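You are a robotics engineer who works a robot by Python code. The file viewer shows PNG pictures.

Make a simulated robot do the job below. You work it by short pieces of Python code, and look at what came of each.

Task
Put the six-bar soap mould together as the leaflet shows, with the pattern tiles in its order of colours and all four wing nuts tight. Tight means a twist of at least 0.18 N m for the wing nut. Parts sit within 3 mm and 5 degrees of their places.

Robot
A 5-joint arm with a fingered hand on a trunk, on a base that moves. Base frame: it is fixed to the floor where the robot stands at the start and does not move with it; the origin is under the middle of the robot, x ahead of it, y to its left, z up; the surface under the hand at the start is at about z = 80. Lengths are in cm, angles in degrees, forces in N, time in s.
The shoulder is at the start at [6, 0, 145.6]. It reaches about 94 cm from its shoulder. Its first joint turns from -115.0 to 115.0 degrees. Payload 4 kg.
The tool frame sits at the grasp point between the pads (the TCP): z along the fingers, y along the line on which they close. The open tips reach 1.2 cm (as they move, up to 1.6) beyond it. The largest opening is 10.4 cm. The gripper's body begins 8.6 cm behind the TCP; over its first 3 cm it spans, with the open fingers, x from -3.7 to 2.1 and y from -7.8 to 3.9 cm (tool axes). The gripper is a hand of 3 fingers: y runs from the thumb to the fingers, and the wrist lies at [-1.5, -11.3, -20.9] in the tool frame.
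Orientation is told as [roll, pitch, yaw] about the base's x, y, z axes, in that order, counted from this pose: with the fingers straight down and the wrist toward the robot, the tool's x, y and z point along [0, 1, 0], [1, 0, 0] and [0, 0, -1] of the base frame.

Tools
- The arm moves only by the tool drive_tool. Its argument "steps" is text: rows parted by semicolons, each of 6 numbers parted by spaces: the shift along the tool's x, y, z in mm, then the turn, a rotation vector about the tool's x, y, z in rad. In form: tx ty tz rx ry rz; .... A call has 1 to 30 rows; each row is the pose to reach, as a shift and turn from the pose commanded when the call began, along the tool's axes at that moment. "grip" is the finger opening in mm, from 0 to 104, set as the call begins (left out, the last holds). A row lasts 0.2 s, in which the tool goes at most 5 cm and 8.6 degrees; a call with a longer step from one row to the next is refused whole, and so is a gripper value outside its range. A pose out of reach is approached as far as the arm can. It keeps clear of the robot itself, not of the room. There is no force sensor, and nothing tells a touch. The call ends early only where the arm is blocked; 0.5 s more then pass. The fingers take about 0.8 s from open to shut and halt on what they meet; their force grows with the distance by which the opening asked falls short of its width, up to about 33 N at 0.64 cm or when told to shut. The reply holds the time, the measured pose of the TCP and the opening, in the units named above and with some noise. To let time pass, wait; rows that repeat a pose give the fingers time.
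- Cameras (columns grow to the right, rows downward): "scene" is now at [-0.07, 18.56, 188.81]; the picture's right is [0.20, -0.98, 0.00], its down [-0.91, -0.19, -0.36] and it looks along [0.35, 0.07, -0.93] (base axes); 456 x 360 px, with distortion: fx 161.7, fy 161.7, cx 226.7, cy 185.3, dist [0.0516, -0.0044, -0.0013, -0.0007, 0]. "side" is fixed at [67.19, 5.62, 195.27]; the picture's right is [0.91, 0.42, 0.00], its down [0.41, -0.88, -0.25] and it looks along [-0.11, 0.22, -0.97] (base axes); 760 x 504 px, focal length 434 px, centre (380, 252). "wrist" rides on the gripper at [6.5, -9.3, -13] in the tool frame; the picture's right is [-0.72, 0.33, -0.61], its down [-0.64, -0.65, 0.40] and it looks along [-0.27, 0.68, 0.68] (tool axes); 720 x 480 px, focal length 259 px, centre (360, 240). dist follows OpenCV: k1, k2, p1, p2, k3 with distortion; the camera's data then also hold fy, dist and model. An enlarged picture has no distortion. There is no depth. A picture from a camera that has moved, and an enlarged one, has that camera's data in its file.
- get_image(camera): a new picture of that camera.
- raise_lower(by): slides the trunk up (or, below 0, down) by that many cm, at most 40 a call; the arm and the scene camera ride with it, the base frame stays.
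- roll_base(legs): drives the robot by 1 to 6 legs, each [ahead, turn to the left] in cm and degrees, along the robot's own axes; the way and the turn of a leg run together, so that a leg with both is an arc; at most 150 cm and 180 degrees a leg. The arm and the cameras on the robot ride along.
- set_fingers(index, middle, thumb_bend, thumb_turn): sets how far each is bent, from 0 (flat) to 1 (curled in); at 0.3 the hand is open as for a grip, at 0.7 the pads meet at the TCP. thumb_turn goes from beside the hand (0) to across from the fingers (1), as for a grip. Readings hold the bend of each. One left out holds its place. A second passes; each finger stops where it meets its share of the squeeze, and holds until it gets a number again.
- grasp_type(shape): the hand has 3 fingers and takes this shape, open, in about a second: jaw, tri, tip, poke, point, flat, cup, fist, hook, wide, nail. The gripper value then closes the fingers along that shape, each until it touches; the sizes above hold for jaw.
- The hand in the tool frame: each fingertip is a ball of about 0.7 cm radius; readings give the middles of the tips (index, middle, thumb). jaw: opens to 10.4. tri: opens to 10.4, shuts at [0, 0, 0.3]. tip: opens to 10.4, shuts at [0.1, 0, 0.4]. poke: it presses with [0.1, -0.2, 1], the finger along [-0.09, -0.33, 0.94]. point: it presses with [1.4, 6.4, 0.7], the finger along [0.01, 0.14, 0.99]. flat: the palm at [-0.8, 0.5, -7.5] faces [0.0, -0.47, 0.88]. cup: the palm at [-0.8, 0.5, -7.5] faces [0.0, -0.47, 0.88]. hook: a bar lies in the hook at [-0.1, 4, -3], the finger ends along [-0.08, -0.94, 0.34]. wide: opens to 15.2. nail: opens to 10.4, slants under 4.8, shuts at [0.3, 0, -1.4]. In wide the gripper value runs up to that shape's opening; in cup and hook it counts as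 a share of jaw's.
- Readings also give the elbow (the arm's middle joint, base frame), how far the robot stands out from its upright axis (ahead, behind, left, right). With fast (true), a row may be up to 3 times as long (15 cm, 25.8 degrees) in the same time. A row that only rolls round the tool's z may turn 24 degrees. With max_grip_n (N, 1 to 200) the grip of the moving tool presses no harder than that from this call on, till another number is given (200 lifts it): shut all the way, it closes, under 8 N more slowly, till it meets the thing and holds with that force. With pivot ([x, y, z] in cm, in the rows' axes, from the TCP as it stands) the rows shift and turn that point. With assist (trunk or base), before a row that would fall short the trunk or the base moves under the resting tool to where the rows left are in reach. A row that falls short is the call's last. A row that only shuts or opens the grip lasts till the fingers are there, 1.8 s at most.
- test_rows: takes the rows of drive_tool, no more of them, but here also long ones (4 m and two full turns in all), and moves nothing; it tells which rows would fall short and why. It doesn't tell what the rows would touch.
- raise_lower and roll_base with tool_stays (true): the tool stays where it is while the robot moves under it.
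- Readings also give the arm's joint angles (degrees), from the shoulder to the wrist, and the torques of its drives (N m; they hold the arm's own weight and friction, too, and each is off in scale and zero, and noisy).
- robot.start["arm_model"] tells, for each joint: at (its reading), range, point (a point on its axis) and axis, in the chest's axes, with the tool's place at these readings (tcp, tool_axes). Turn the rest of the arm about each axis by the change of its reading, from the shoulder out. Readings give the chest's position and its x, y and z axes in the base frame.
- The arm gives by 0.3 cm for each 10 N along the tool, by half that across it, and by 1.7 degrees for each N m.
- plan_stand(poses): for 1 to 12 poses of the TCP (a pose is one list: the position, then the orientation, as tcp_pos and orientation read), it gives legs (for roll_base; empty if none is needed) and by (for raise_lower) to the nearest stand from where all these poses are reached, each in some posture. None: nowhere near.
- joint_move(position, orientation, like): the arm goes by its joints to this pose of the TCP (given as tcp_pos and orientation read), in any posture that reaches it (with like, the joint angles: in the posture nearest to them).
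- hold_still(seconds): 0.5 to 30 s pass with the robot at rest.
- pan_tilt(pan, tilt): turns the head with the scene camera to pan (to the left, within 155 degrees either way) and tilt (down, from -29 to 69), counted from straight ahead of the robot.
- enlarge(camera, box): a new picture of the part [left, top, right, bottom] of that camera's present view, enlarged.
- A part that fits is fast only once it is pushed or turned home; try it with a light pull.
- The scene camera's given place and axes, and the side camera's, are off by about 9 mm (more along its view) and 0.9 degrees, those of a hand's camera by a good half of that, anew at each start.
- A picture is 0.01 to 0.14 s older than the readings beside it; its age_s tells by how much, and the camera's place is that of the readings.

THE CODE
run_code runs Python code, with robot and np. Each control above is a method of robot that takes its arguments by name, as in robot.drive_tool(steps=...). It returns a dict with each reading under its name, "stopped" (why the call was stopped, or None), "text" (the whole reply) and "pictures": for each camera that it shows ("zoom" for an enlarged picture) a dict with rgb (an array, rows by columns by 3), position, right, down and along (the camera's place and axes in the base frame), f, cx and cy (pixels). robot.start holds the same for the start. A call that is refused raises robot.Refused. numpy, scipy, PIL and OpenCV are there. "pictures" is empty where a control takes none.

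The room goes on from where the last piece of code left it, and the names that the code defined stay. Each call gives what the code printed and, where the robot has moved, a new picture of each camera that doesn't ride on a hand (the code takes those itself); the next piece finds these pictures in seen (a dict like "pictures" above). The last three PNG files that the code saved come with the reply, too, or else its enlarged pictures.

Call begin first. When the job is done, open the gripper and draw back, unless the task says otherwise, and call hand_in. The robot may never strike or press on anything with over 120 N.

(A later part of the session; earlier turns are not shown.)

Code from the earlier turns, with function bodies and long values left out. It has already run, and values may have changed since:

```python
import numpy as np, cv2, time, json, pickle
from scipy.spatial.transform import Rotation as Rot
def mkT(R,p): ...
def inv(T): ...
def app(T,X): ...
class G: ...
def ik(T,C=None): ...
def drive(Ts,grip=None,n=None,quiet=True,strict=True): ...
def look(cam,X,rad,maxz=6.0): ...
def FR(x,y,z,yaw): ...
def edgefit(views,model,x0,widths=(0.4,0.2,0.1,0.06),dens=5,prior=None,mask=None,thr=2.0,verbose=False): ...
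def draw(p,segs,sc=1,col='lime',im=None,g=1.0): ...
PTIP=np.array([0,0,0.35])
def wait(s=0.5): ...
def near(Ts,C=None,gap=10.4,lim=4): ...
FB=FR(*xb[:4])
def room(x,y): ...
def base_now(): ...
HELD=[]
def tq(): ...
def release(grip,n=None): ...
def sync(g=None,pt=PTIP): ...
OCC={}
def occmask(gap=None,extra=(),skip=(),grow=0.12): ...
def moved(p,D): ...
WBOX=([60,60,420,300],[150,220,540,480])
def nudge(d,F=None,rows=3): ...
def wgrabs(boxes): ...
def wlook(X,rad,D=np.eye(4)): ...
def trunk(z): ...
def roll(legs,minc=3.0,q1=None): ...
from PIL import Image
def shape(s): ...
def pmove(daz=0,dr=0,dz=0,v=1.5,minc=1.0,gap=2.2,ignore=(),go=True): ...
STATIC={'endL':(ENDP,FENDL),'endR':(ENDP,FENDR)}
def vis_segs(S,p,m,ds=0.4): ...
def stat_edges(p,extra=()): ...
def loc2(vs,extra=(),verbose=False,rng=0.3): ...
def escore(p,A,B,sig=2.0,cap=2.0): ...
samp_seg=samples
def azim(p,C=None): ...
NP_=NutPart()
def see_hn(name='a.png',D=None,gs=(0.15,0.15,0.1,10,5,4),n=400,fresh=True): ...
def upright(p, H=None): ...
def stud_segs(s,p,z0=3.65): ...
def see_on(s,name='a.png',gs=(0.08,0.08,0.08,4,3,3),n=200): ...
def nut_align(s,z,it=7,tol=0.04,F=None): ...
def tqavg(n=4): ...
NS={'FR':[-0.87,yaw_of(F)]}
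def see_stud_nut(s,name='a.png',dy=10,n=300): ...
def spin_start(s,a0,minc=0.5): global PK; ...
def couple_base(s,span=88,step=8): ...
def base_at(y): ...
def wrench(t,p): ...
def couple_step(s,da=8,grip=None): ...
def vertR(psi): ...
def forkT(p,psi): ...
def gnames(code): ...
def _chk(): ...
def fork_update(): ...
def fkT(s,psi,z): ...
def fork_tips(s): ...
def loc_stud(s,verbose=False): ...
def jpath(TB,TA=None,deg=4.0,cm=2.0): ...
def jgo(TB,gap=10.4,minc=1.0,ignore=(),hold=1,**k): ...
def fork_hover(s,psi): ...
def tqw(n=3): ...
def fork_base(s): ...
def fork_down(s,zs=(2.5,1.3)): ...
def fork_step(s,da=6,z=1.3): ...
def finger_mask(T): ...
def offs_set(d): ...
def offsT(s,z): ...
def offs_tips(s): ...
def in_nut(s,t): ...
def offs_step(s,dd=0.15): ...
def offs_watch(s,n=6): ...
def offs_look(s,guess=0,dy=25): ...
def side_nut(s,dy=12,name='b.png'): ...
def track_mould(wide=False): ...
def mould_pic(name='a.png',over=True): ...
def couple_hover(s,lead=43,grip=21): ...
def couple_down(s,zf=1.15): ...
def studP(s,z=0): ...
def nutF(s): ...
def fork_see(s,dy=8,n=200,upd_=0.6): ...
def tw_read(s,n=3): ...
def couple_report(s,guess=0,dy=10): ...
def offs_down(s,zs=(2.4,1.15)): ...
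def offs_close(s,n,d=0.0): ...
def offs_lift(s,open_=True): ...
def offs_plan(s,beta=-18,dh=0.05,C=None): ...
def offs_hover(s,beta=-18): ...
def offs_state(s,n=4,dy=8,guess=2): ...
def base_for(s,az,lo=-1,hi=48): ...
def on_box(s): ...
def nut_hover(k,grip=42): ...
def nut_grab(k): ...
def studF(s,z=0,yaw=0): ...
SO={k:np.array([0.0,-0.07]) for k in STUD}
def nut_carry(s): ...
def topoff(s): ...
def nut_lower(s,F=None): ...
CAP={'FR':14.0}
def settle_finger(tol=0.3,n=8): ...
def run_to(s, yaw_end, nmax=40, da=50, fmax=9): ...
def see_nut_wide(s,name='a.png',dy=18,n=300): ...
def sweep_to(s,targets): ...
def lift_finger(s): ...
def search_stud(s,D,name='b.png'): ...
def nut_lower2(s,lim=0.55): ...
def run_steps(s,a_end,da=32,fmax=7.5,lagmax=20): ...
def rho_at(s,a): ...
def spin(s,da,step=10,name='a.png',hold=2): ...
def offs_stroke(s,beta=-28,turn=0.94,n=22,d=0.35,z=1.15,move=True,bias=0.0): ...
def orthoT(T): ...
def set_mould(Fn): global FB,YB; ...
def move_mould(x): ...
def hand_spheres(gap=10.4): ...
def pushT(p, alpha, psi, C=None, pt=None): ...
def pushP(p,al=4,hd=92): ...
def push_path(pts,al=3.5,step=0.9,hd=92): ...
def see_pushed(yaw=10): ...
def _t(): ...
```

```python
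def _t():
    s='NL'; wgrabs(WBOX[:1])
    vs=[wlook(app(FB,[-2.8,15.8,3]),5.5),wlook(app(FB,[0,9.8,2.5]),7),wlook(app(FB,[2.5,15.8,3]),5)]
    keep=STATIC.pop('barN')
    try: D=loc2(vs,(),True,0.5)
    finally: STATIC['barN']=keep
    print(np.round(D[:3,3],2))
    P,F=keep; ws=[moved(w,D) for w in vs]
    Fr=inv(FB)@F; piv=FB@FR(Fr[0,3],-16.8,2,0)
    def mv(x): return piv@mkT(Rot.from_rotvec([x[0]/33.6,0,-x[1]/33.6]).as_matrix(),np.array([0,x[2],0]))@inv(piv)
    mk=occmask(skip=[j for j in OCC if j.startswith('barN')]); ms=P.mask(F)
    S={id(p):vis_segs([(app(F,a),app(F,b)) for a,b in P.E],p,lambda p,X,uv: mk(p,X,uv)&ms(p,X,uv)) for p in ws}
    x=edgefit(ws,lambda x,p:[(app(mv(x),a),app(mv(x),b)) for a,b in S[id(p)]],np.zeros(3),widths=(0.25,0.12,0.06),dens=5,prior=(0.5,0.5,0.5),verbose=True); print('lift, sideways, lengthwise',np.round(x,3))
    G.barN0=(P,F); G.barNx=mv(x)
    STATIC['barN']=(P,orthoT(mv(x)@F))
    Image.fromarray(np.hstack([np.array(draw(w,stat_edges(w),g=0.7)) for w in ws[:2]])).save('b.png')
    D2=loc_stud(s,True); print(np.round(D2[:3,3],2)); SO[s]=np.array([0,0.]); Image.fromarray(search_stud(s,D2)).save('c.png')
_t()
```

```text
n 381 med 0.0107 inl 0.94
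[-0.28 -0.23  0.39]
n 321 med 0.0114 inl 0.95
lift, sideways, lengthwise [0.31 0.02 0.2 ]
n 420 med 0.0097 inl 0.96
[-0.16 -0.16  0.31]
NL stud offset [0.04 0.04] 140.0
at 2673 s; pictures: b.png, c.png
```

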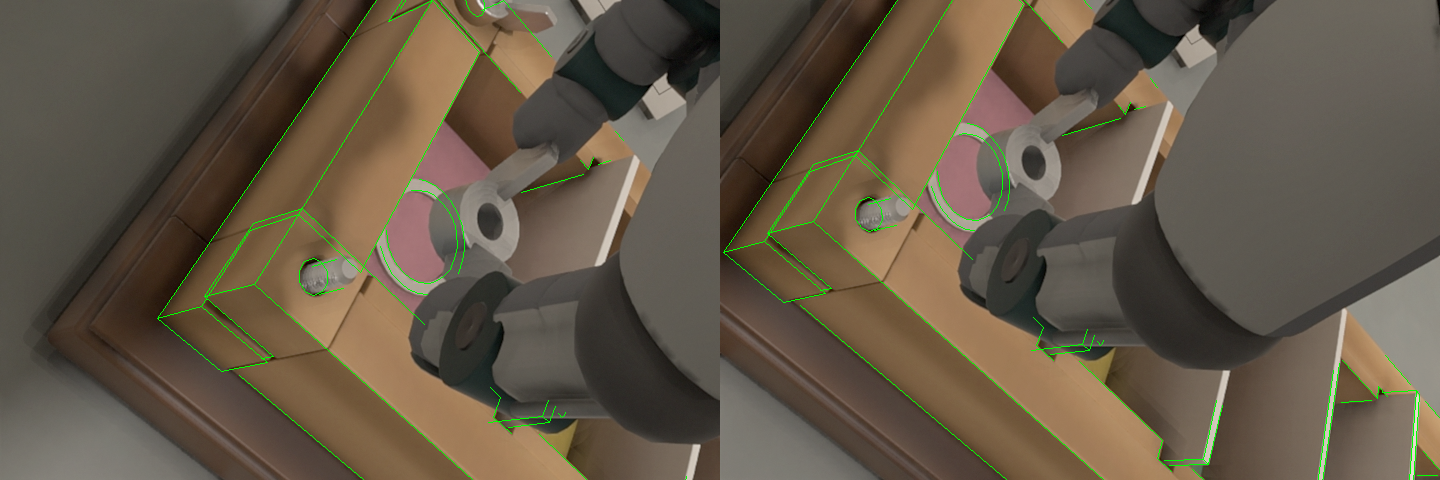

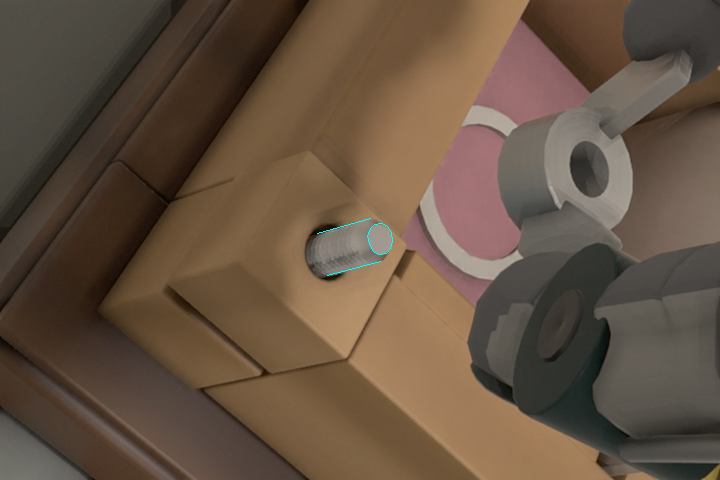

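```python
def _t():
    s='NL'; F=see_on(s)
    nudge(np.array([0,0,2.2])-G.rel); F=see_on(s)
    nudge(np.array([0,0,1.4])-G.rel); F=see_on(s)
    w=look('side',studP(s,1),3.0); G.ws=w; print(w['f'],w['rgb'].shape)
    im=draw(w,stud_segs(s,w),col='cyan',im=draw(w,NP_.vis(F,w,lambda p,W,uv: np.ones(len(W),bool)),g=0.7))
    a=np.hstack([np.array(im)[120:380,250:510],np.array(draw(w,[],g=0.7))[120:380,250:510]])
    Image.fromarray(a).resize((1560,780),Image.LANCZOS).save('b.png')
_t()
```

```text
in hand pos [21.08 49.74 90.38] rpy [ 0.1  0.4 13.7] tips [[2.21, 0.02, 1.36], [-2.27, -0.04, 1.32]] sc 1.90
   rel [-0.02  0.2   3.37] tilt [ 0.4 -0.1] yaw 13.7 tool z 4.74
  in hand pos [21.03 49.54 89.14] rpy [-0.   0.4 13. ] tips [[2.21, 0.02, 1.36], [-2.27, -0.05, 1.31]] sc 1.90
   rel [-0.12  0.01  2.13] tilt [0.4 0. ] yaw 13.0 tool z 3.50
  in hand pos [21.25 49.48 88.39] rpy [ 0.1  0.3 13.3] tips [[2.19, 0.03, 1.37], [-2.29, -0.02, 1.34]] sc 1.89
   rel [ 0.07 -0.1   1.38] tilt [ 0.3 -0.1] yaw 13.3 tool z 2.77
2602.5 (504, 760, 3)
at 2675 s; pictures: scene, side, a.png, b.png
```

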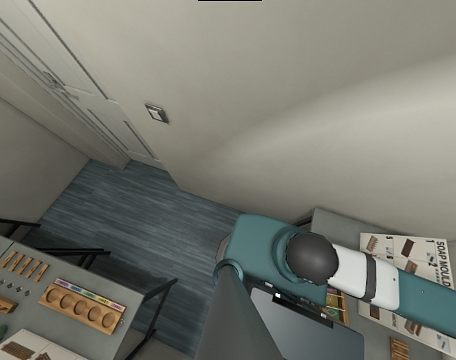

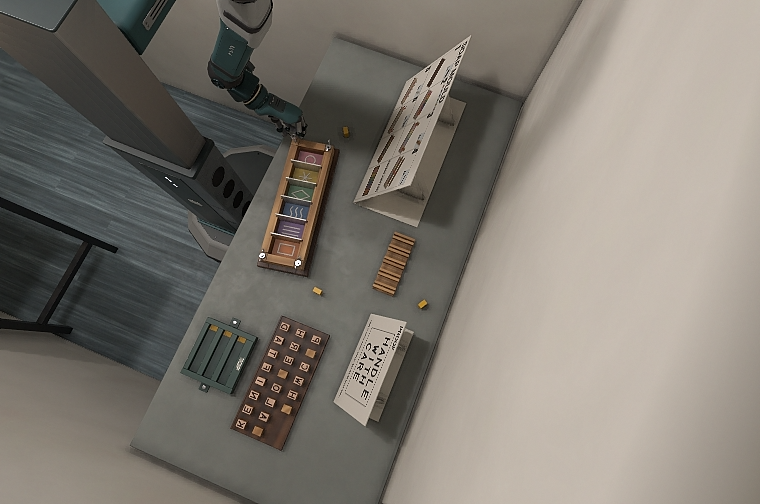

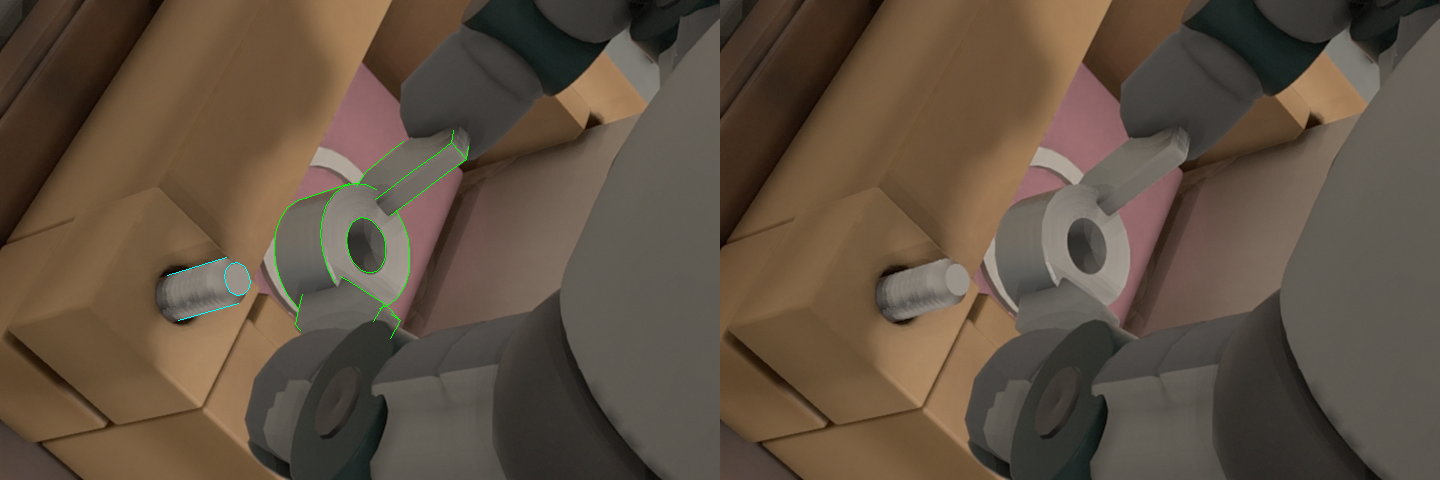

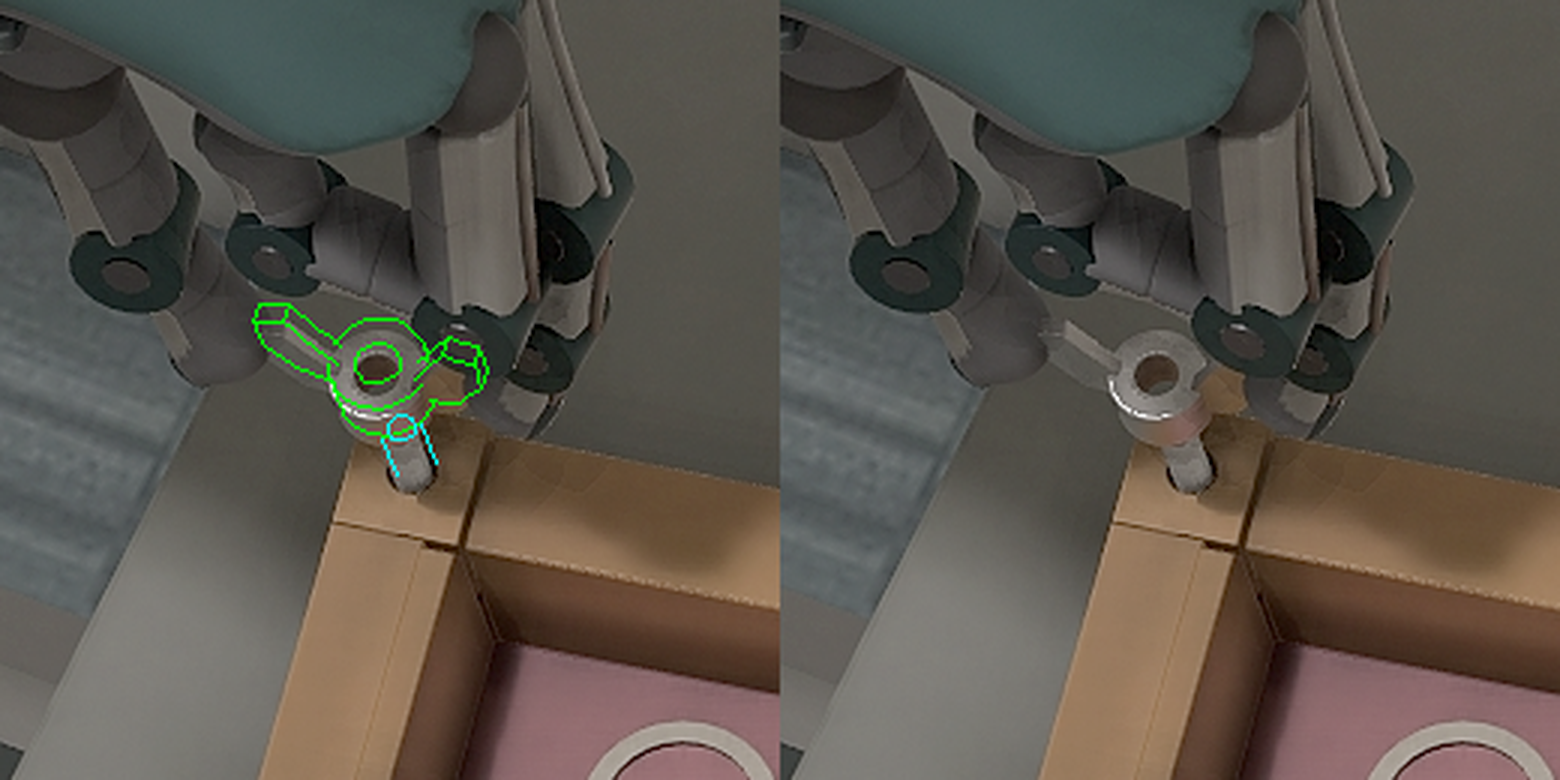

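```python
def side_rel(s,F,name='b.png'):
    # offset of the nut against the mould as the side camera sees it, put along the wrist camera's line of sight
    w=look('side',studP(s,0.5),3.0); e1,e2_=np.array(w['right']),np.array(w['down'])
    keep=STATIC.pop('barN')
    try: S=stat_edges(w)
    finally: STATIC['barN']=keep
    S=[(a,b) for a,b in S if app(inv(FB),(a+b)/2)[1]>12]
    sh=lambda S,x:[(a+x[0]*e1+x[1]*e2_,b+x[0]*e1+x[1]*e2_) for a,b in S]
    xm=edgefit([w],lambda x,p:sh(S,x),np.zeros(2),widths=(0.25,0.15,0.1),dens=8,prior=(1,1),verbose=True)
    N=NP_.vis(F,w,lambda p,W,uv: np.ones(len(W),bool)); A,B=samp_seg(N,0.08); best=(-1,None)
    for dx in np.arange(-0.4,0.41,0.02):
        for dy in np.arange(-0.4,0.41,0.02):
            d=dx*e1+dy*e2_; sc=escore(w,A+d,B+d,1.0)[0]
            if sc>best[0]: best=(sc,np.array([dx,dy]))
    xn=best[1]; los=F[:3,3]-G.w['position']; los/=np.linalg.norm(los); g=np.array([los@e1,los@e2_]); k=(xn-xm)@g/(g@g)
    print('  side: mould',np.round(xm,3),'nut',np.round(xn,3),'along the ray %.3f'%k,'rest',np.round(xn-xm-k*g,3),'-> FB',np.round(FB[:3,:3].T@los*k,3))
    im=draw(w,sh(S+stud_segs(s,w),xm),col='cyan',im=draw(w,sh(N,xn),g=0.7))
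    a=np.hstack([np.array(im)[120:380,250:510],np.array(draw(w,[],g=0.7))[120:380,250:510]])
    Image.fromarray(a).resize((1560,780),Image.LANCZOS).save(name); return FB[:3,:3].T@los*k
def _t():
    F=see_on('NL'); side_rel('NL',F)
_t()
```

```text
in hand pos [21.25 49.47 88.39] rpy [ 0.1  0.2 13.3] tips [[2.19, 0.03, 1.37], [-2.29, -0.02, 1.35]] sc 1.92
   rel [ 0.07 -0.1   1.38] tilt [ 0.2 -0.1] yaw 13.3 tool z 2.77
n 393 med 0.0171 inl 0.75
  side: mould [-0.03  0.08] nut [-0.06  0.12] along the ray 0.022 rest [-0.04  0.03] -> FB [ 0.01 -0.01 -0.01]
at 2675 s; pictures: a.png, b.png
```

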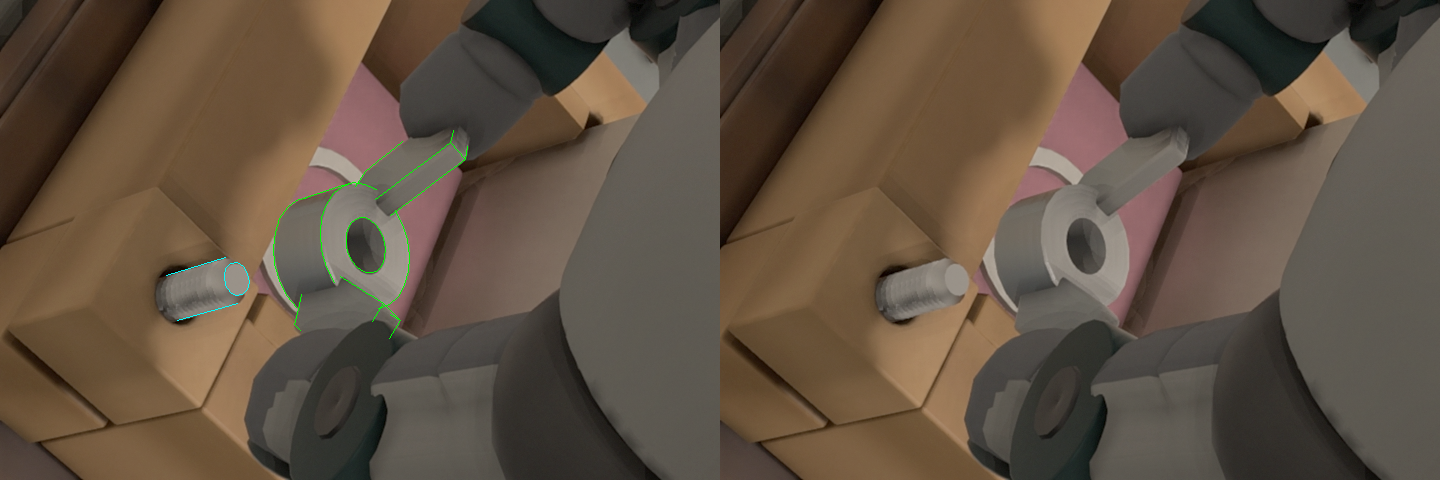

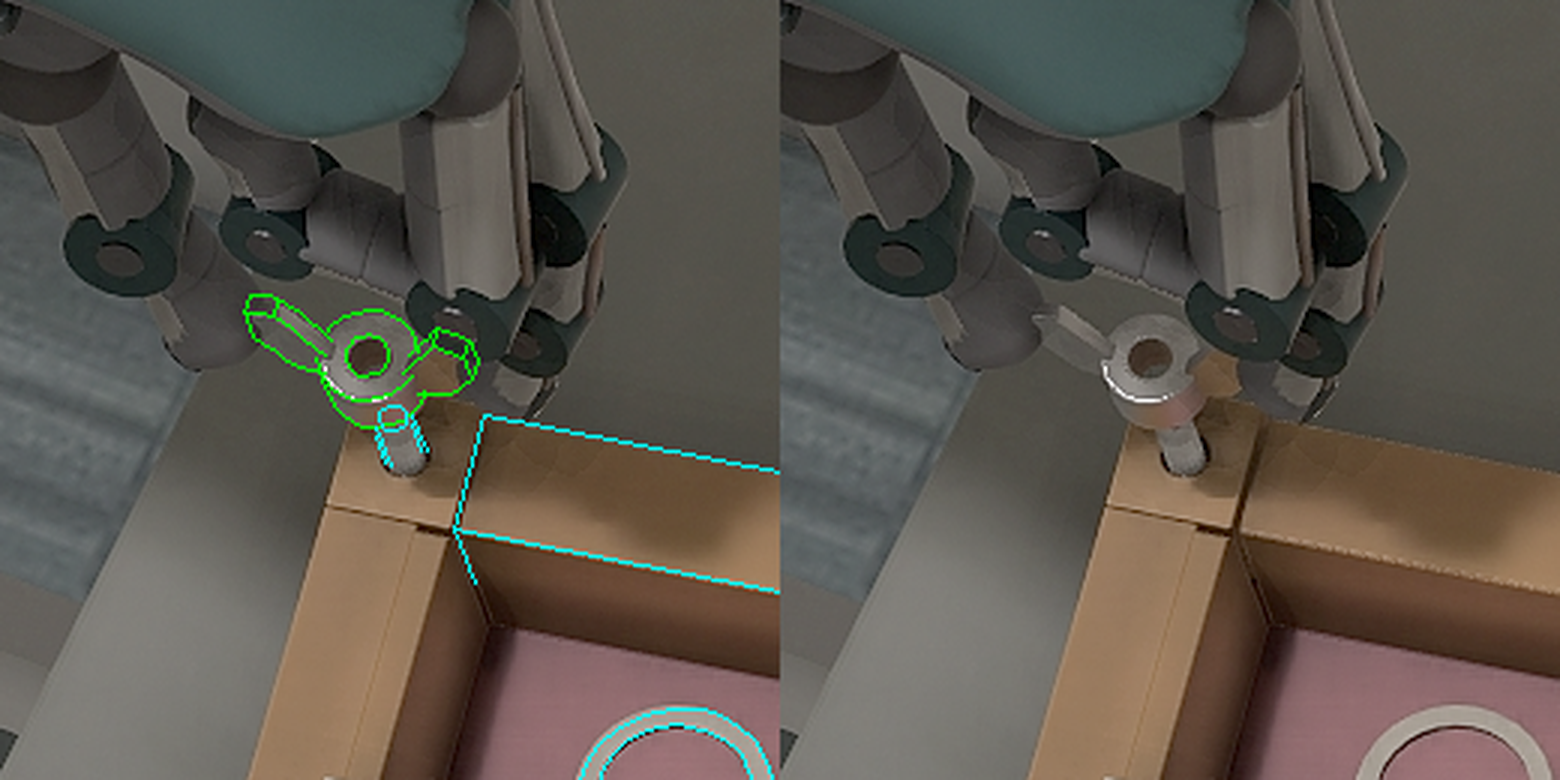

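```python
def _t():
    s='NL'
    F,ok=nut_align(s,0.28,it=9,tol=0.05)
    print(ok)
    if ok: nut_lower2(s); print(NS[s],CAP[s])
_t()
```

```text
in hand pos [21.24 49.48 88.41] rpy [ 0.1  0.2 13.3] tips [[2.2, 0.02, 1.36], [-2.28, -0.03, 1.34]] sc 1.91
   rel [ 0.06 -0.1   1.4 ] tilt [ 0.2 -0.1] yaw 13.3 tool z 2.78
  in hand pos [21.12 49.44 87.35] rpy [ 0.2  0.2 13.3] tips [[2.22, 0.01, 1.34], [-2.27, -0.04, 1.32]] sc 1.88
   rel [-0.06 -0.1   0.34] tilt [ 0.2 -0.2] yaw 13.3 tool z 1.70
  in hand pos [21.1  49.53 87.32] rpy [ 0.1  0.2 13.2] tips [[2.2, 0.02, 1.36], [-2.28, -0.04, 1.33]] sc 1.89
   rel [-0.06 -0.02  0.31] tilt [ 0.2 -0.1] yaw 13.2 tool z 1.68
  in hand pos [21.2  49.57 87.31] rpy [ 0.1  0.3 13.2] tips [[2.21, 0.02, 1.36], [-2.27, -0.04, 1.32]] sc 1.90
   rel [0.04 0.   0.3 ] tilt [ 0.3 -0.1] yaw 13.2 tool z 1.66
True
  in hand pos [21.14 49.64 87.21] rpy [ 0.2  0.3 13.3] tips [[2.22, 0.01, 1.35], [-2.26, -0.05, 1.31]] sc 1.91
   rel [0.01 0.08 0.2 ] tilt [ 0.3 -0.2] yaw 13.3 tool z 1.56
   tq3 -0.01 slip 0.01
  in hand pos [21.16 49.63 87.18] rpy [ 0.   0.4 13.1] tips [[2.21, 0.02, 1.36], [-2.27, -0.05, 1.32]] sc 1.92
   rel [0.02 0.07 0.17] tilt [ 0.4 -0. ] yaw 13.1 tool z 1.53
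   tq3 -0.08 slip -0.00
  in hand pos [21.18 49.54 87.04] rpy [ 1.2  0.2 13.3] tips [[2.21, 0.01, 1.35], [-2.27, -0.04, 1.32]] sc 1.90
   rel [ 0.02 -0.02  0.03] tilt [ 0.2 -1.2] yaw 13.3 tool z 1.39
   tq3 -0.06 slip 0.00
  in hand pos [21.12 49.53 86.85] rpy [ 0.5  0.1 13.5] tips [[2.23, -0.0, 1.33], [-2.25, -0.06, 1.29]] sc 1.91
   rel [-0.04 -0.01 -0.16] tilt [ 0.1 -0.5] yaw 13.5 tool z 1.19
   tq3 -0.03 slip 0.03
  in hand pos [21.04 49.58 86.9 ] rpy [ 0.5  0.3 13.2] tips [[2.23, 0.01, 1.34], [-2.26, -0.05, 1.3]] sc 1.91
   rel [-0.1   0.05 -0.11] tilt [ 0.3 -0.5] yaw 13.2 tool z 1.24
   tq3 -0.01 slip 0.02
  in hand pos [21.15 49.56 86.73] rpy [ 0.6  0.6 13.5] tips [[2.24, -0.0, 1.35], [-2.24, -0.06, 1.27]] sc 1.93
   rel [-0.01  0.01 -0.28] tilt [ 0.6 -0.6] yaw 13.5 tool z 1.06
   tq3 -0.11 slip 0.03
  in hand pos [21.09 49.62 86.69] rpy [ 1.2  1.  13.8] tips [[2.18, 0.05, 1.35], [-2.19, -0.04, 1.24]] sc 1.92
   rel [-0.05  0.07 -0.32] tilt [ 1.  -1.2] yaw 13.8 tool z 1.00
   tq3 -0.20 slip 0.05
  in hand pos [21.12 49.59 86.39] rpy [ 1.8  0.6 13.9] tips [[2.19, 0.04, 1.33], [-2.18, -0.05, 1.25]] sc 1.93
   rel [-0.02  0.04 -0.62] tilt [ 0.6 -1.8] yaw 13.9 tool z 0.69
   tq3 -0.19 slip 0.05
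  in hand pos [21.01 49.62 86.34] rpy [ 2.5  0.6 13.5] tips [[2.19, 0.03, 1.31], [-2.18, -0.07, 1.26]] sc 1.93
   rel [-0.12  0.09 -0.67] tilt [ 0.6 -2.5] yaw 13.5 tool z 0.64
   tq3 -0.02 slip 0.06
  in hand pos [21.   49.63 86.27] rpy [-0.2  0.7 13.6] tips [[2.21, -0.1, 1.33], [-2.16, -0.18, 1.25]] sc 1.91
   rel [-0.13  0.1  -0.74] tilt [0.7 0.2] yaw 13.6 tool z 0.58
   tq3 -0.18 slip 0.05
  in hand pos [21.02 49.63 86.26] rpy [-0.5  0.8 13.4] tips [[2.25, -0.25, 1.23], [-2.12, -0.2, 1.22]] sc 1.90
   rel [-0.12  0.1  -0.75] tilt [0.8 0.5] yaw 13.4 tool z 0.50
   tq3 -0.31 slip 0.11
  in hand pos [21.04 49.62 86.23] rpy [-0.4  0.7 13.3] tips [[2.23, -0.29, 1.2], [-2.15, -0.25, 1.18]] sc 1.91
   rel [-0.09  0.09 -0.78] tilt [0.8 0.4] yaw 13.3 tool z 0.44
   tq3 -0.29 slip 0.15
[np.float64(-0.7763005825899256), np.float64(13.268853929118462)] 13.268853929118462
at 2686 s; pictures: scene, side, a.png
```

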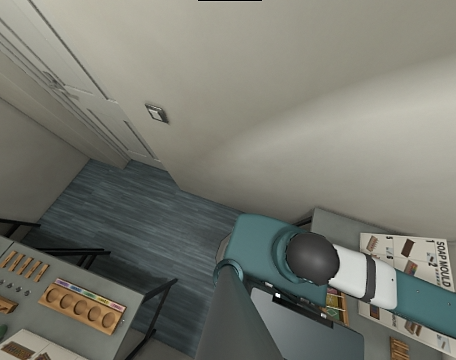

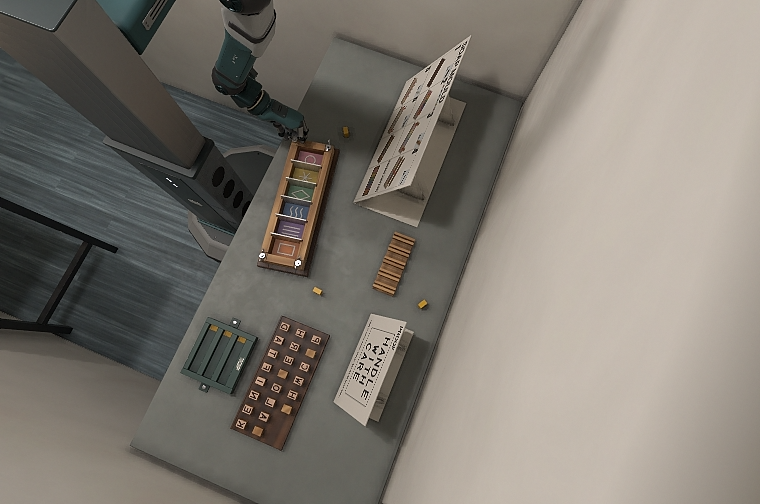

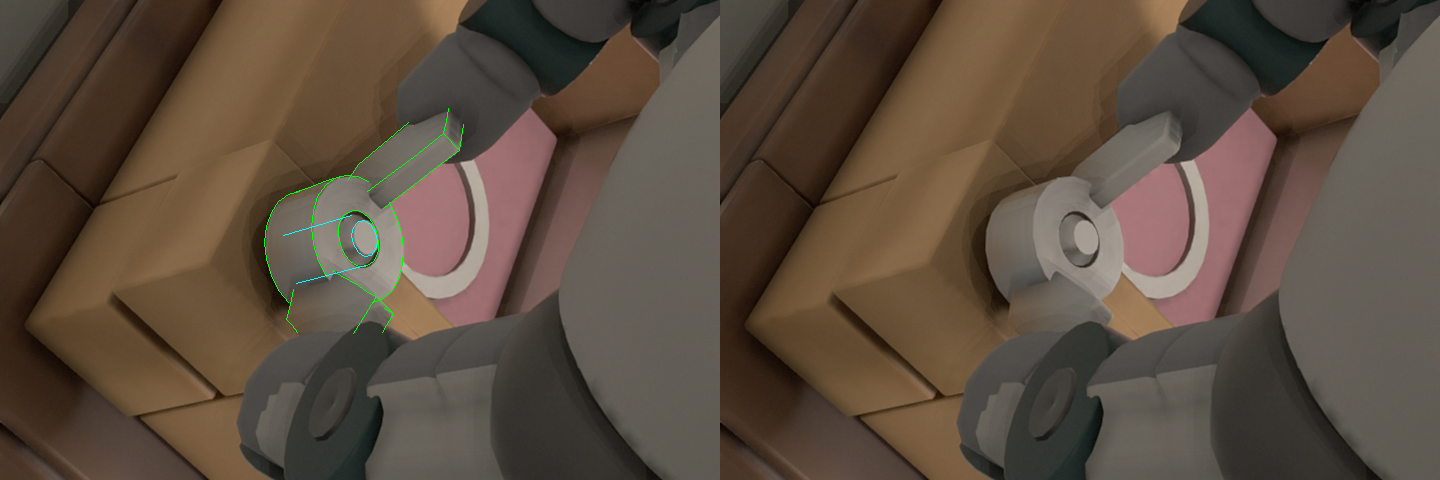

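```python
def _t():
    s='NL'; HELD[:]=[]; NS[s]=[-0.92,13.3]
    release(47); wait(0.5); pmove(dz=3.5,v=1,minc=-1,gap=4.7)
    see_stud_nut(s,dy=15); CAP[s]=NS[s][1]; pmove(dz=3.0,v=1.5,minc=0.5,gap=4.7); track_mould(True)
    drive([G.Tc],n=200); shape('jaw'); shape('poke'); wait(1.5); print(G.r['fingertips'])
_t()
```

```text
pmove {'studNL': 1.7, 'tiles': 3.8, 'endL': 1.1, 'barN': 1.7}
  nut on NL rel [-0.03  0.04 -0.85] z on axis -0.911 yaw 13.9 sc 1.95
pmove {'studNL': 3.6}
n 2122 med 0.0301 inl 0.71
  mould vs start [[0.42, -0.68, 0.0], [0.0, 0.0, -0.42]]
[[0.15, 0.11, 0.26], [-0.86, -0.37, -4.69], [0.63, -0.21, -4.05]]
at 2696 s; pictures: scene, side, a.png
```

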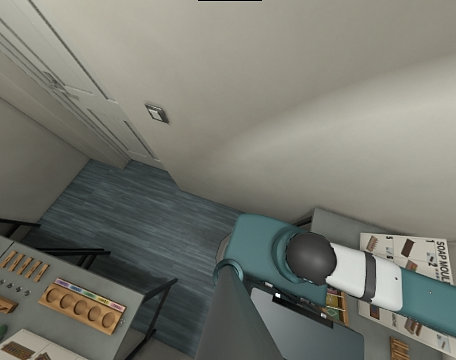

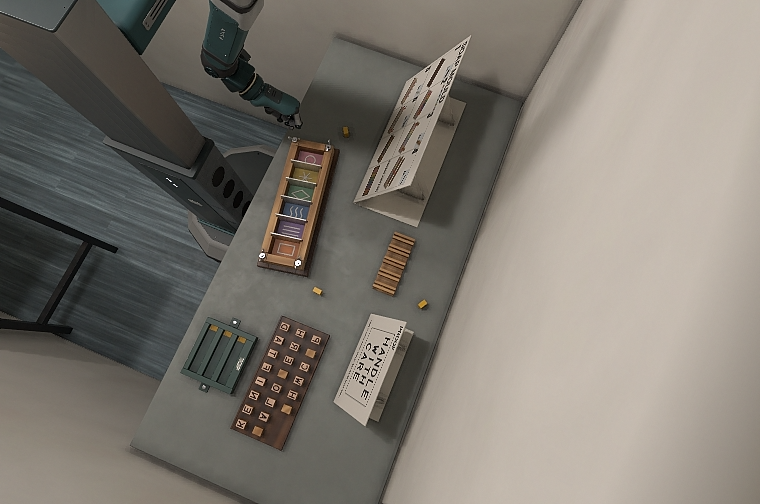

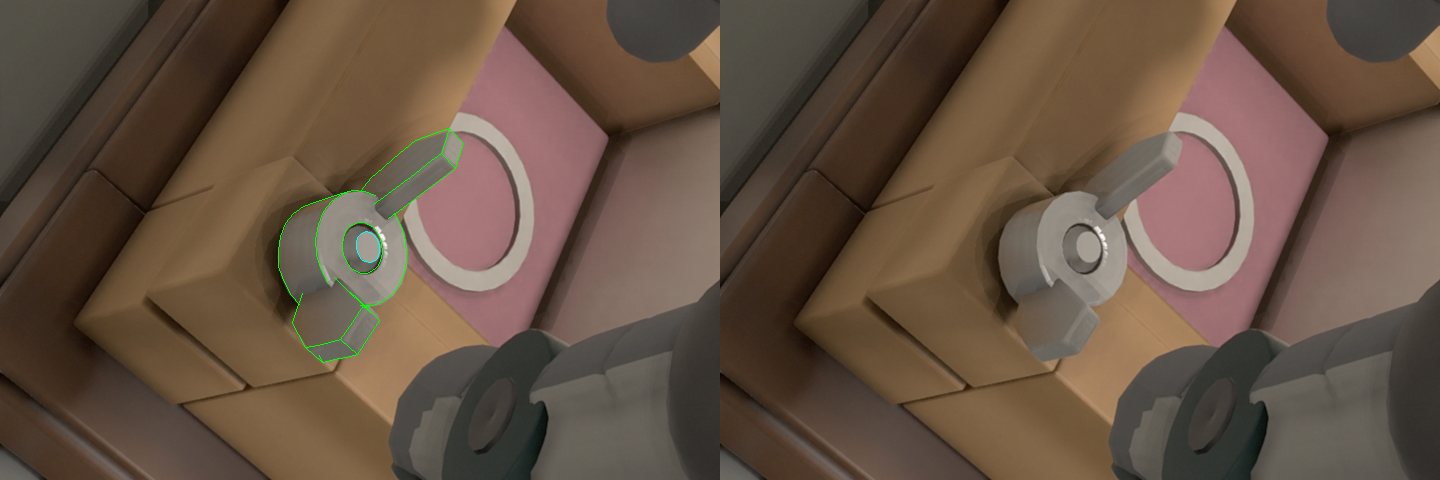

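```python
def _t():
    s='NL'
    spin_start(s, NS[s][1]+55); G.zs=-0.93
    G.t0=np.array(tqavg(4)); print(G.t0); G.t0[0]=-1.3
    print(run_steps(s,-360,da=36),NS[s]); track_mould()
_t()
```

```text
sgoto {'studNL': 1.9}
  nut on NL rel [-0.06  0.05 -0.86] z on axis -0.956 yaw 13.9 sc 1.86
off [ 0.01 -0.11  0.01]
  nut on NL rel [-0.02  0.01 -0.92] z on axis -0.939 yaw 14.8 sc 1.72
tip r 1.56 a 68.9 z 1.23
[ -1.6  -11.21   1.33  -0.43   0.08]
  nut on NL rel [-0.03  0.01 -0.91] z on axis -0.950 yaw 4.8 sc 1.70
  ang 33 lag 2.9 pen 0.11 | tip r 1.19 z 1.23 | arm err [0.14 0.04 0.03] finger [ 0.07 -0.24  0.01] force [-0.2  3. ] roll -0.08
  nut on NL rel [-0.06  0.04 -0.88] z on axis -0.970 yaw -36.5 sc 1.96
  ang -3 lag -2.4 pen 0.26 | tip r 1.25 z 1.27 | arm err [ 0.13  0.07 -0.05] finger [-0.03 -0.08  0.06] force [1.1 2.7] roll -0.16
  nut on NL rel [-0.07  0.05 -0.84] z on axis -0.957 yaw -66.1 sc 1.90
  ang -39 lag 4.0 pen 0.09 | tip r 1.54 z 1.22 | arm err [ 0.06  0.06 -0.04] finger [0.05 0.18 0.08] force [ 1.6 -0.4] roll -0.06
  nut on NL rel [-0.05  0.03 -0.91] z on axis -0.992 yaw -133.3 sc 1.90
  ang -75 lag -27.2 pen 0.00 | tip r 1.50 z 1.44 | arm err [0.02 0.15 0.03] finger [ 0.1  -0.66 -0.2 ] force [ 1.6 -0.7] roll 0.05
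  twitch
  nut on NL rel [-0.01 -0.01 -1.  ] z on axis -0.999 yaw -144.6 sc 1.85
  ang -61 lag -52.5 pen -0.35 | tip r 1.28 z 1.14 | arm err [0.15 0.07 0.07] finger [ 0.11 -0.23  0.07] force [ 0.2 -0.2] roll -0.02
  nut on NL rel [-0.01  0.01 -0.95] z on axis -0.973 yaw -144.8 sc 1.86
  ang -97 lag -16.7 pen -0.06 | tip r 1.43 z 1.27 | arm err [ 0.04  0.07 -0.03] finger [ 0.18 -0.15  0.02] force [ 0.8 -1. ] roll -0.02
  nut on NL rel [-0.04  0.04 -0.93] z on axis -0.993 yaw -153.5 sc 1.83
  ang -133 lag 10.6 pen 0.16 | tip r 1.56 z 1.01 | arm err [-0.02  0.11  0.08] finger [0.02 0.11 0.18] force [ 1.8 -3.5] roll 0.02
  ang -178 blind, force [ 0.3 -0.7] finger [ 0.21 -0.29 -0.11]
  ang -223 blind, force [-1.   0.1] finger [0.01 0.18 0.05]
  ang -268 blind, force [-1.7 -0.9] finger [ 0.05 -0.24 -0.07]
  nut on NL rel [ 0.01 -0.04 -1.09] z on axis -1.053 yaw 16.6 sc 1.74
  ang -304 lag -8.3 pen -0.04 | tip r 1.54 z 1.25 | arm err [-0.09  0.13 -0.  ] finger [0.08 0.01 0.03] force [-0.1  2.2] roll -0.03
  nut on NL rel [-0.09  0.1  -0.88] z on axis -1.049 yaw -9.0 sc 1.79
  ang -340 lag 2.2 pen 0.03 | tip r 1.35 z 1.12 | arm err [0.06 0.01 0.  ] finger [ 0.17 -0.12  0.13] force [-0.3  2.6] roll -0.15
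  nut on NL rel [-0.08  0.08 -0.9 ] z on axis -1.051 yaw -32.8 sc 1.95
  ang -360 lag -1.8 pen -0.03 | tip r 1.81 z 1.19 | arm err [ 0.09  0.1  -0.09] finger [-0.03  0.46  0.16] force [-0.4  0.4] roll -0.04
True [np.float64(-1.0512796804101594), np.float64(-32.78667356580166)]
  mould vs start [[0.42, -0.68, 0.0], [0.0, 0.0, -0.42]]
at 2722 s; pictures: scene, side, a.png
```

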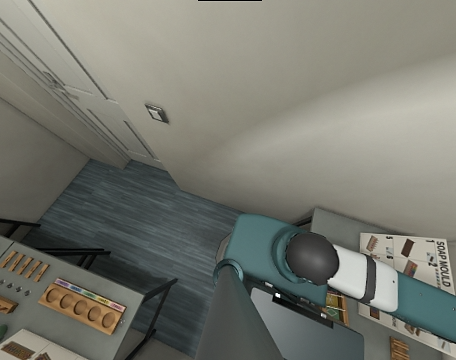

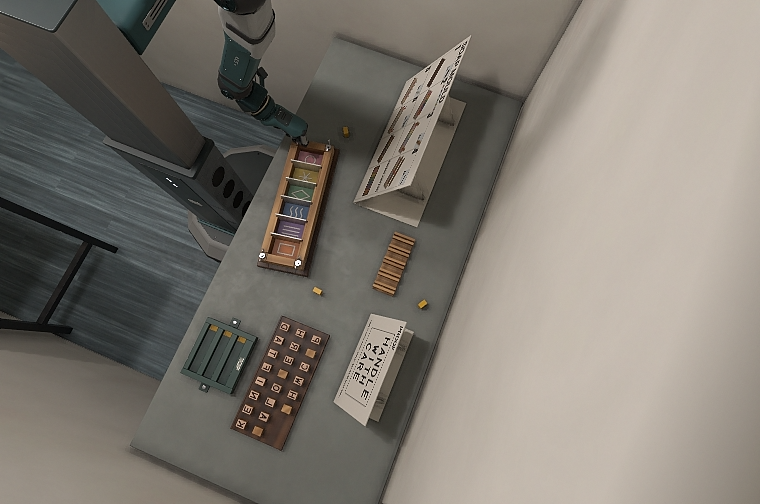

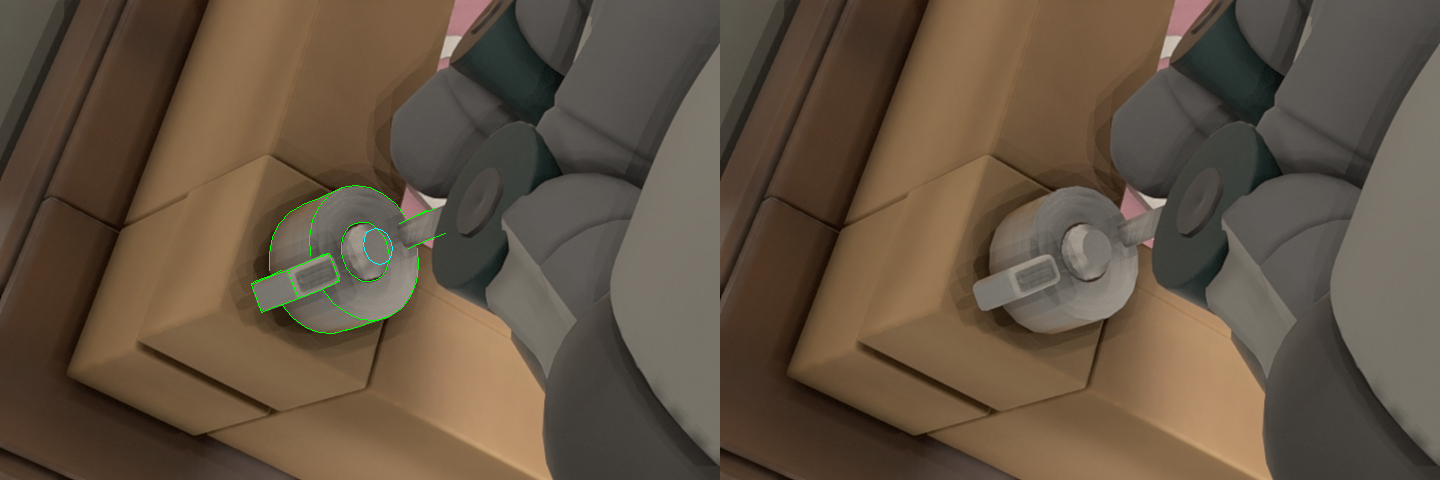

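```python
def _t():
    s='NL'; G.off=G.off+np.array([0.02,0.07,0])
    print(run_steps(s,-1080,da=36),NS[s]); track_mould()
_t()
```

```text
nut on NL rel [-0.05  0.03 -0.97] z on axis -1.055 yaw -64.4 sc 1.87
  ang -396 lag 2.6 pen 0.11 | tip r 1.39 z 1.28 | arm err [-0.18  0.03  0.02] finger [ 0.13 -0.16 -0.05] force [1.9 1.3] roll -0.10
  nut on NL rel [-0.03 -0.01 -1.07] z on axis -1.091 yaw -89.3 sc 1.88
  ang -432 lag 13.7 pen 0.20 | tip r 1.54 z 1.15 | arm err [-0.08 -0.   -0.03] finger [0.01 0.13 0.16] force [1.  1.5] roll -0.02
  nut on NL rel [-0.03  0.02 -1.03] z on axis -1.074 yaw -141.1 sc 1.81
  ang -468 lag -2.1 pen -0.02 | tip r 1.46 z 1.22 | arm err [-0.13 -0.01  0.02] finger [ 0.02 -0.03  0.01] force [ 2.2 -0.4] roll -0.03
  nut on NL rel [ 0.02  0.   -1.11] z on axis -1.095 yaw -168.6 sc 1.88
  ang -504 lag 6.4 pen 0.18 | tip r 1.56 z 1.08 | arm err [0.01 0.   0.  ] finger [0.01 0.05 0.18] force [ 0.2 -1.9] roll 0.09
  ang -549 blind, force [ 0.7 -1.6] finger [ 0.17 -0.27 -0.1 ]
  ang -594 blind, force [-0.2 -0.4] finger [0.05 0.09 0.14]
  ang -639 blind, force [-1.2 -0.6] finger [0.13 0.02 0.08]
  nut on NL rel [-0.03  0.03 -1.08] z on axis -1.132 yaw 14.9 sc 1.71
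  ang -675 lag 0.9 pen -0.06 | tip r 1.68 z 1.18 | arm err [ 0.08 -0.06 -0.04] finger [0.11 0.16 0.12] force [-0.1  2.3] roll -0.08
  nut on NL rel [-0.06  0.07 -1.04] z on axis -1.154 yaw -17.6 sc 1.88
  ang -711 lag 4.4 pen 0.15 | tip r 1.38 z 1.35 | arm err [ 0.01 -0.06 -0.1 ] finger [ 0.03 -0.08  0.02] force [0.3 3.7] roll -0.10
  nut on NL rel [-0.07  0.06 -1.  ] z on axis -1.132 yaw -58.3 sc 1.86
  ang -747 lag -0.3 pen 0.07 | tip r 1.51 z 1.20 | arm err [-0.15  0.08  0.01] finger [ 0.03 -0.08  0.02] force [1.5 0.9] roll -0.06
  nut on NL rel [-0.02 -0.01 -1.17] z on axis -1.179 yaw -89.6 sc 1.86
  ang -783 lag 4.4 pen 0.05 | tip r 1.66 z 1.26 | arm err [-0.17  0.14  0.04] finger [-0.02 -0.02 -0.03] force [1.6 0.2] roll -0.08
  nut on NL rel [-0.05  0.04 -1.11] z on axis -1.191 yaw -122.1 sc 1.84
  ang -819 lag 7.9 pen 0.05 | tip r 1.54 z 1.30 | arm err [-0.07  0.04 -0.05] finger [-0.02  0.14  0.03] force [ 1.5 -0.5] roll 0.04
  nut on NL rel [-0.01  0.01 -1.19] z on axis -1.199 yaw -157.1 sc 1.78
  ang -855 lag 8.9 pen 0.17 | tip r 1.38 z 1.11 | arm err [-0.13  0.03  0.01] finger [0.05 0.14 0.15] force [ 2.3 -1.6] roll 0.05
  ang -900 blind, force [ 0.6 -4.6] finger [0.05 0.19 0.06]
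  ang -945 blind, force [-1.  -2.5] finger [0.07 0.12 0.1 ]
  ang -990 blind, force [-1.6 -0.3] finger [0.07 0.18 0.2 ]
  nut on NL rel [-0.01 -0.05 -1.31] z on axis -1.271 yaw 23.3 sc 1.79
  ang -1026 lag 0.3 pen 0.11 | tip r 1.62 z 1.14 | arm err [-0.02 -0.02  0.03] finger [-0.01  0.11  0.13] force [-1.2  2.7] roll -0.09
  nut on NL rel [-0.07  0.01 -1.19] z on axis -1.256 yaw -6.4 sc 1.76
  ang -1062 lag 6.6 pen 0.11 | tip r 1.60 z 1.11 | arm err [ 0.07 -0.04  0.03] finger [0.08 0.18 0.13] force [-0.3  1.9] roll -0.12
  nut on NL rel [-0.11  0.06 -1.1 ] z on axis -1.256 yaw -20.8 sc 1.87
  ang -1080 lag 10.2 pen 0.10 | tip r 1.57 z 1.25 | arm err [ 0.06 -0.12 -0.12] finger [0.08 0.18 0.13] force [-0.6  3. ] roll -0.07
True [np.float64(-1.255919315553236), np.float64(-20.780889206454617)]
  mould vs start [[0.42, -0.68, 0.0], [0.0, 0.0, -0.42]]
at 2752 s; pictures: scene, side, a.png
```

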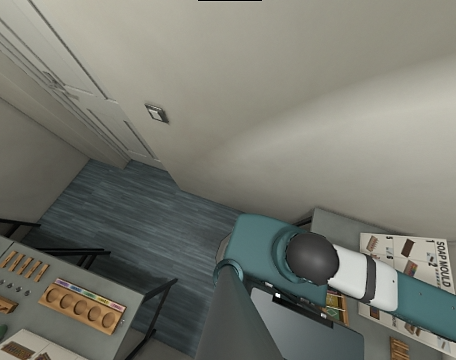

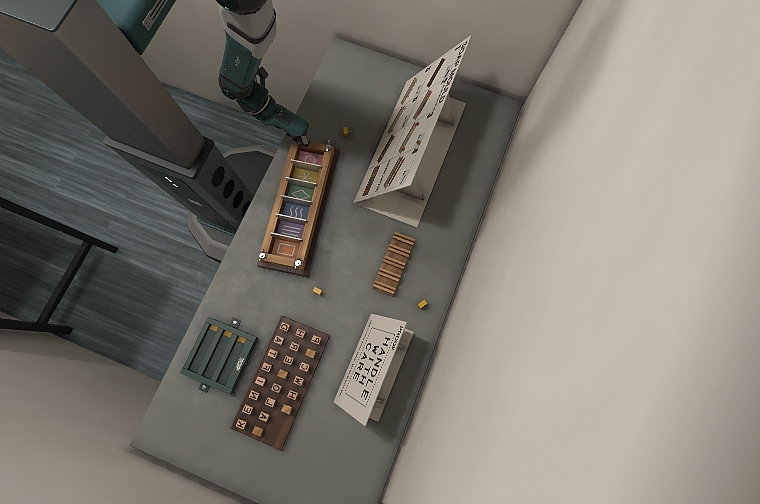

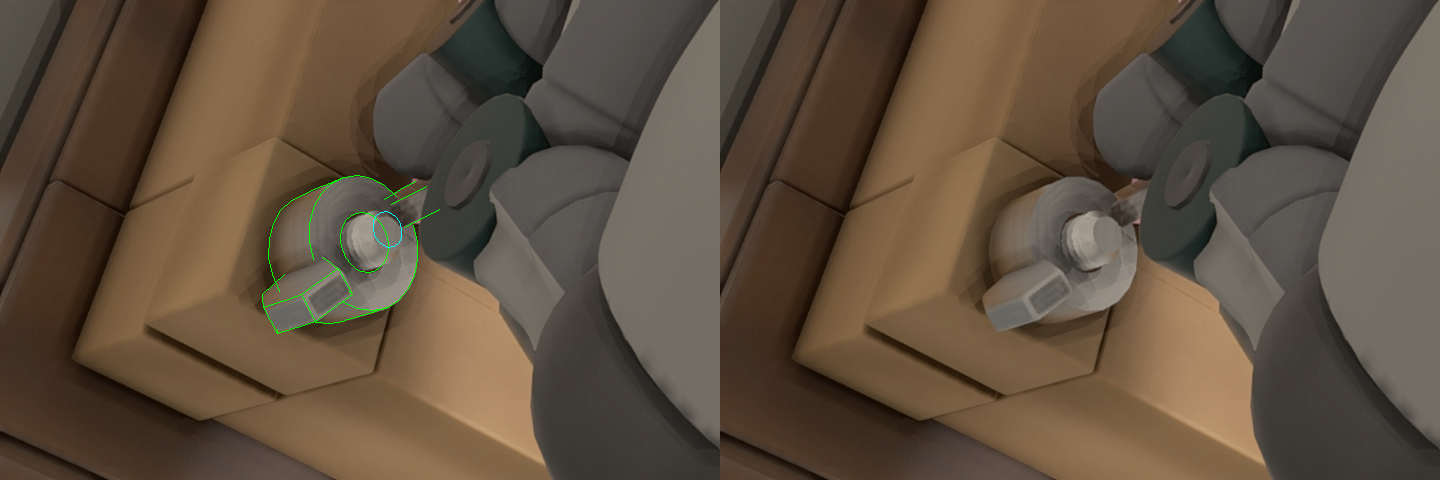

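```python
def _t():
    s='NL'
    ok=run_steps(s,-1236,da=32); track_mould()
    if not ok: return
    STATIC['barN']=G.barN0
    for a in (-1275,-1315,-1350,-1378,-1398,-1412,-1424):
        lag=spin(s,G.ang-a)
        if G.f>5.5 or (lag>16 and G.score>1.7): print('stop'); break
    lift_finger(s); track_mould(True); NS[s]=[-1.32,-5]; see_stud_nut(s,dy=25,n=800); print(NS[s],G.ang)
_t()
```

```text
nut on NL rel [-0.1   0.06 -1.11] z on axis -1.253 yaw -50.8 sc 1.91
  ang -1112 lag 12.2 pen 0.21 | tip r 1.39 z 1.23 | arm err [ 0.11 -0.13 -0.11] finger [0.08 0.18 0.13] force [1.5 1.6] roll -0.14
  nut on NL rel [-0.04 -0.01 -1.23] z on axis -1.259 yaw -78.0 sc 1.83
  ang -1144 lag 17.1 pen 0.18 | tip r 1.48 z 1.12 | arm err [-0.01 -0.1  -0.01] finger [0.06 0.28 0.14] force [1.9 1.2] roll -0.17
  nut on NL rel [-0.06  0.02 -1.21] z on axis -1.277 yaw -115.0 sc 1.90
  ang -1176 lag 12.0 pen 0.17 | tip r 1.49 z 1.14 | arm err [ 0.03 -0.01 -0.02] finger [0.   0.25 0.14] force [ 2.2 -1.8] roll 0.00
  nut on NL rel [-0.01 -0.01 -1.27] z on axis -1.281 yaw -148.2 sc 1.82
  ang -1208 lag 10.8 pen 0.14 | tip r 1.33 z 1.09 | arm err [-0.13 -0.03  0.03] finger [0.   0.25 0.14] force [ 2.6 -3.4] roll 0.09
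  nut on NL rel [-0.04  0.03 -1.25] z on axis -1.304 yaw 174.3 sc 1.86
  ang -1236 lag 1.3 pen 0.06 | tip r 1.63 z 1.28 | arm err [0.04 0.04 0.06] finger [ 0.05  0.02 -0.07] force [ 0.9 -3.8] roll 0.10
  mould vs start [[0.42, -0.68, 0.0], [0.0, 0.0, -0.42]]
  ang -1275 blind, force [-0.3 -4.1] finger [0.03 0.08 0.08]
  ang -1315 blind, force [-0.9 -2.7] finger [0.03 0.12 0.07]
  ang -1350 blind, force [-1.6  0.5] finger [0.03 0.12 0.07]
  nut on NL rel [-0.07 -0.04 -1.43] z on axis -1.444 yaw 27.0 sc 1.85
  ang -1378 lag -4.0 pen -0.09 | tip r 1.58 z 1.27 | arm err [0.12 0.03 0.02] finger [0.08 0.11 0.08] force [-1.7  1.4] roll 0.03
  nut on NL rel [-0.15  0.04 -1.27] z on axis -1.431 yaw 15.6 sc 1.73
  ang -1398 lag 4.6 pen -0.03 | tip r 1.49 z 1.41 | arm err [ 0.3  -0.08 -0.14] finger [0.08 0.11 0.08] force [-1.5  2.4] roll -0.09
  nut on NL rel [-0.11 -0.01 -1.38] z on axis -1.461 yaw 5.4 sc 1.68
  nut on NL rel [-0.06 -0.06 -1.45] z on axis -1.447 yaw -20.2 sc 1.48
  ang -1412 lag -17.2 pen -0.32 | tip r 1.43 z 1.22 | arm err [ 0.23 -0.03  0.06] finger [0.08 0.11 0.08] force [-1.   1.9] roll -0.13
  nut on NL rel [-0.18  0.07 -1.22] z on axis -1.431 yaw -5.6 sc 1.79
  ang -1424 lag 9.4 pen 0.14 | tip r 1.32 z 1.35 | arm err [ 0.33 -0.11 -0.09] finger [0.08 0.11 0.08] force [-0.5  6.2] roll -0.26
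stop
  nut on NL rel [-0.08 -0.04 -1.43] z on axis -1.457 yaw -5.4 sc 1.76
  ang -1410 lag -4.4 pen 0.13 | tip r 1.77 z 1.09 | arm err [-0.03  0.16  0.15] finger [-0.04  0.37  0.13] force [-0.1 -0.4] roll -0.01
n 2182 med 0.0289 inl 0.73
  mould vs start [[0.42, -0.68, 0.0], [0.0, 0.0, -0.42]]
  nut on NL rel [-0.12 -0.05 -1.4 ] z on axis -1.469 yaw -5.2 sc 1.88
[np.float64(-1.4690816892228526), np.float64(-5.187470466590897)] -1410.0
at 2770 s; pictures: scene, side, a.png
```

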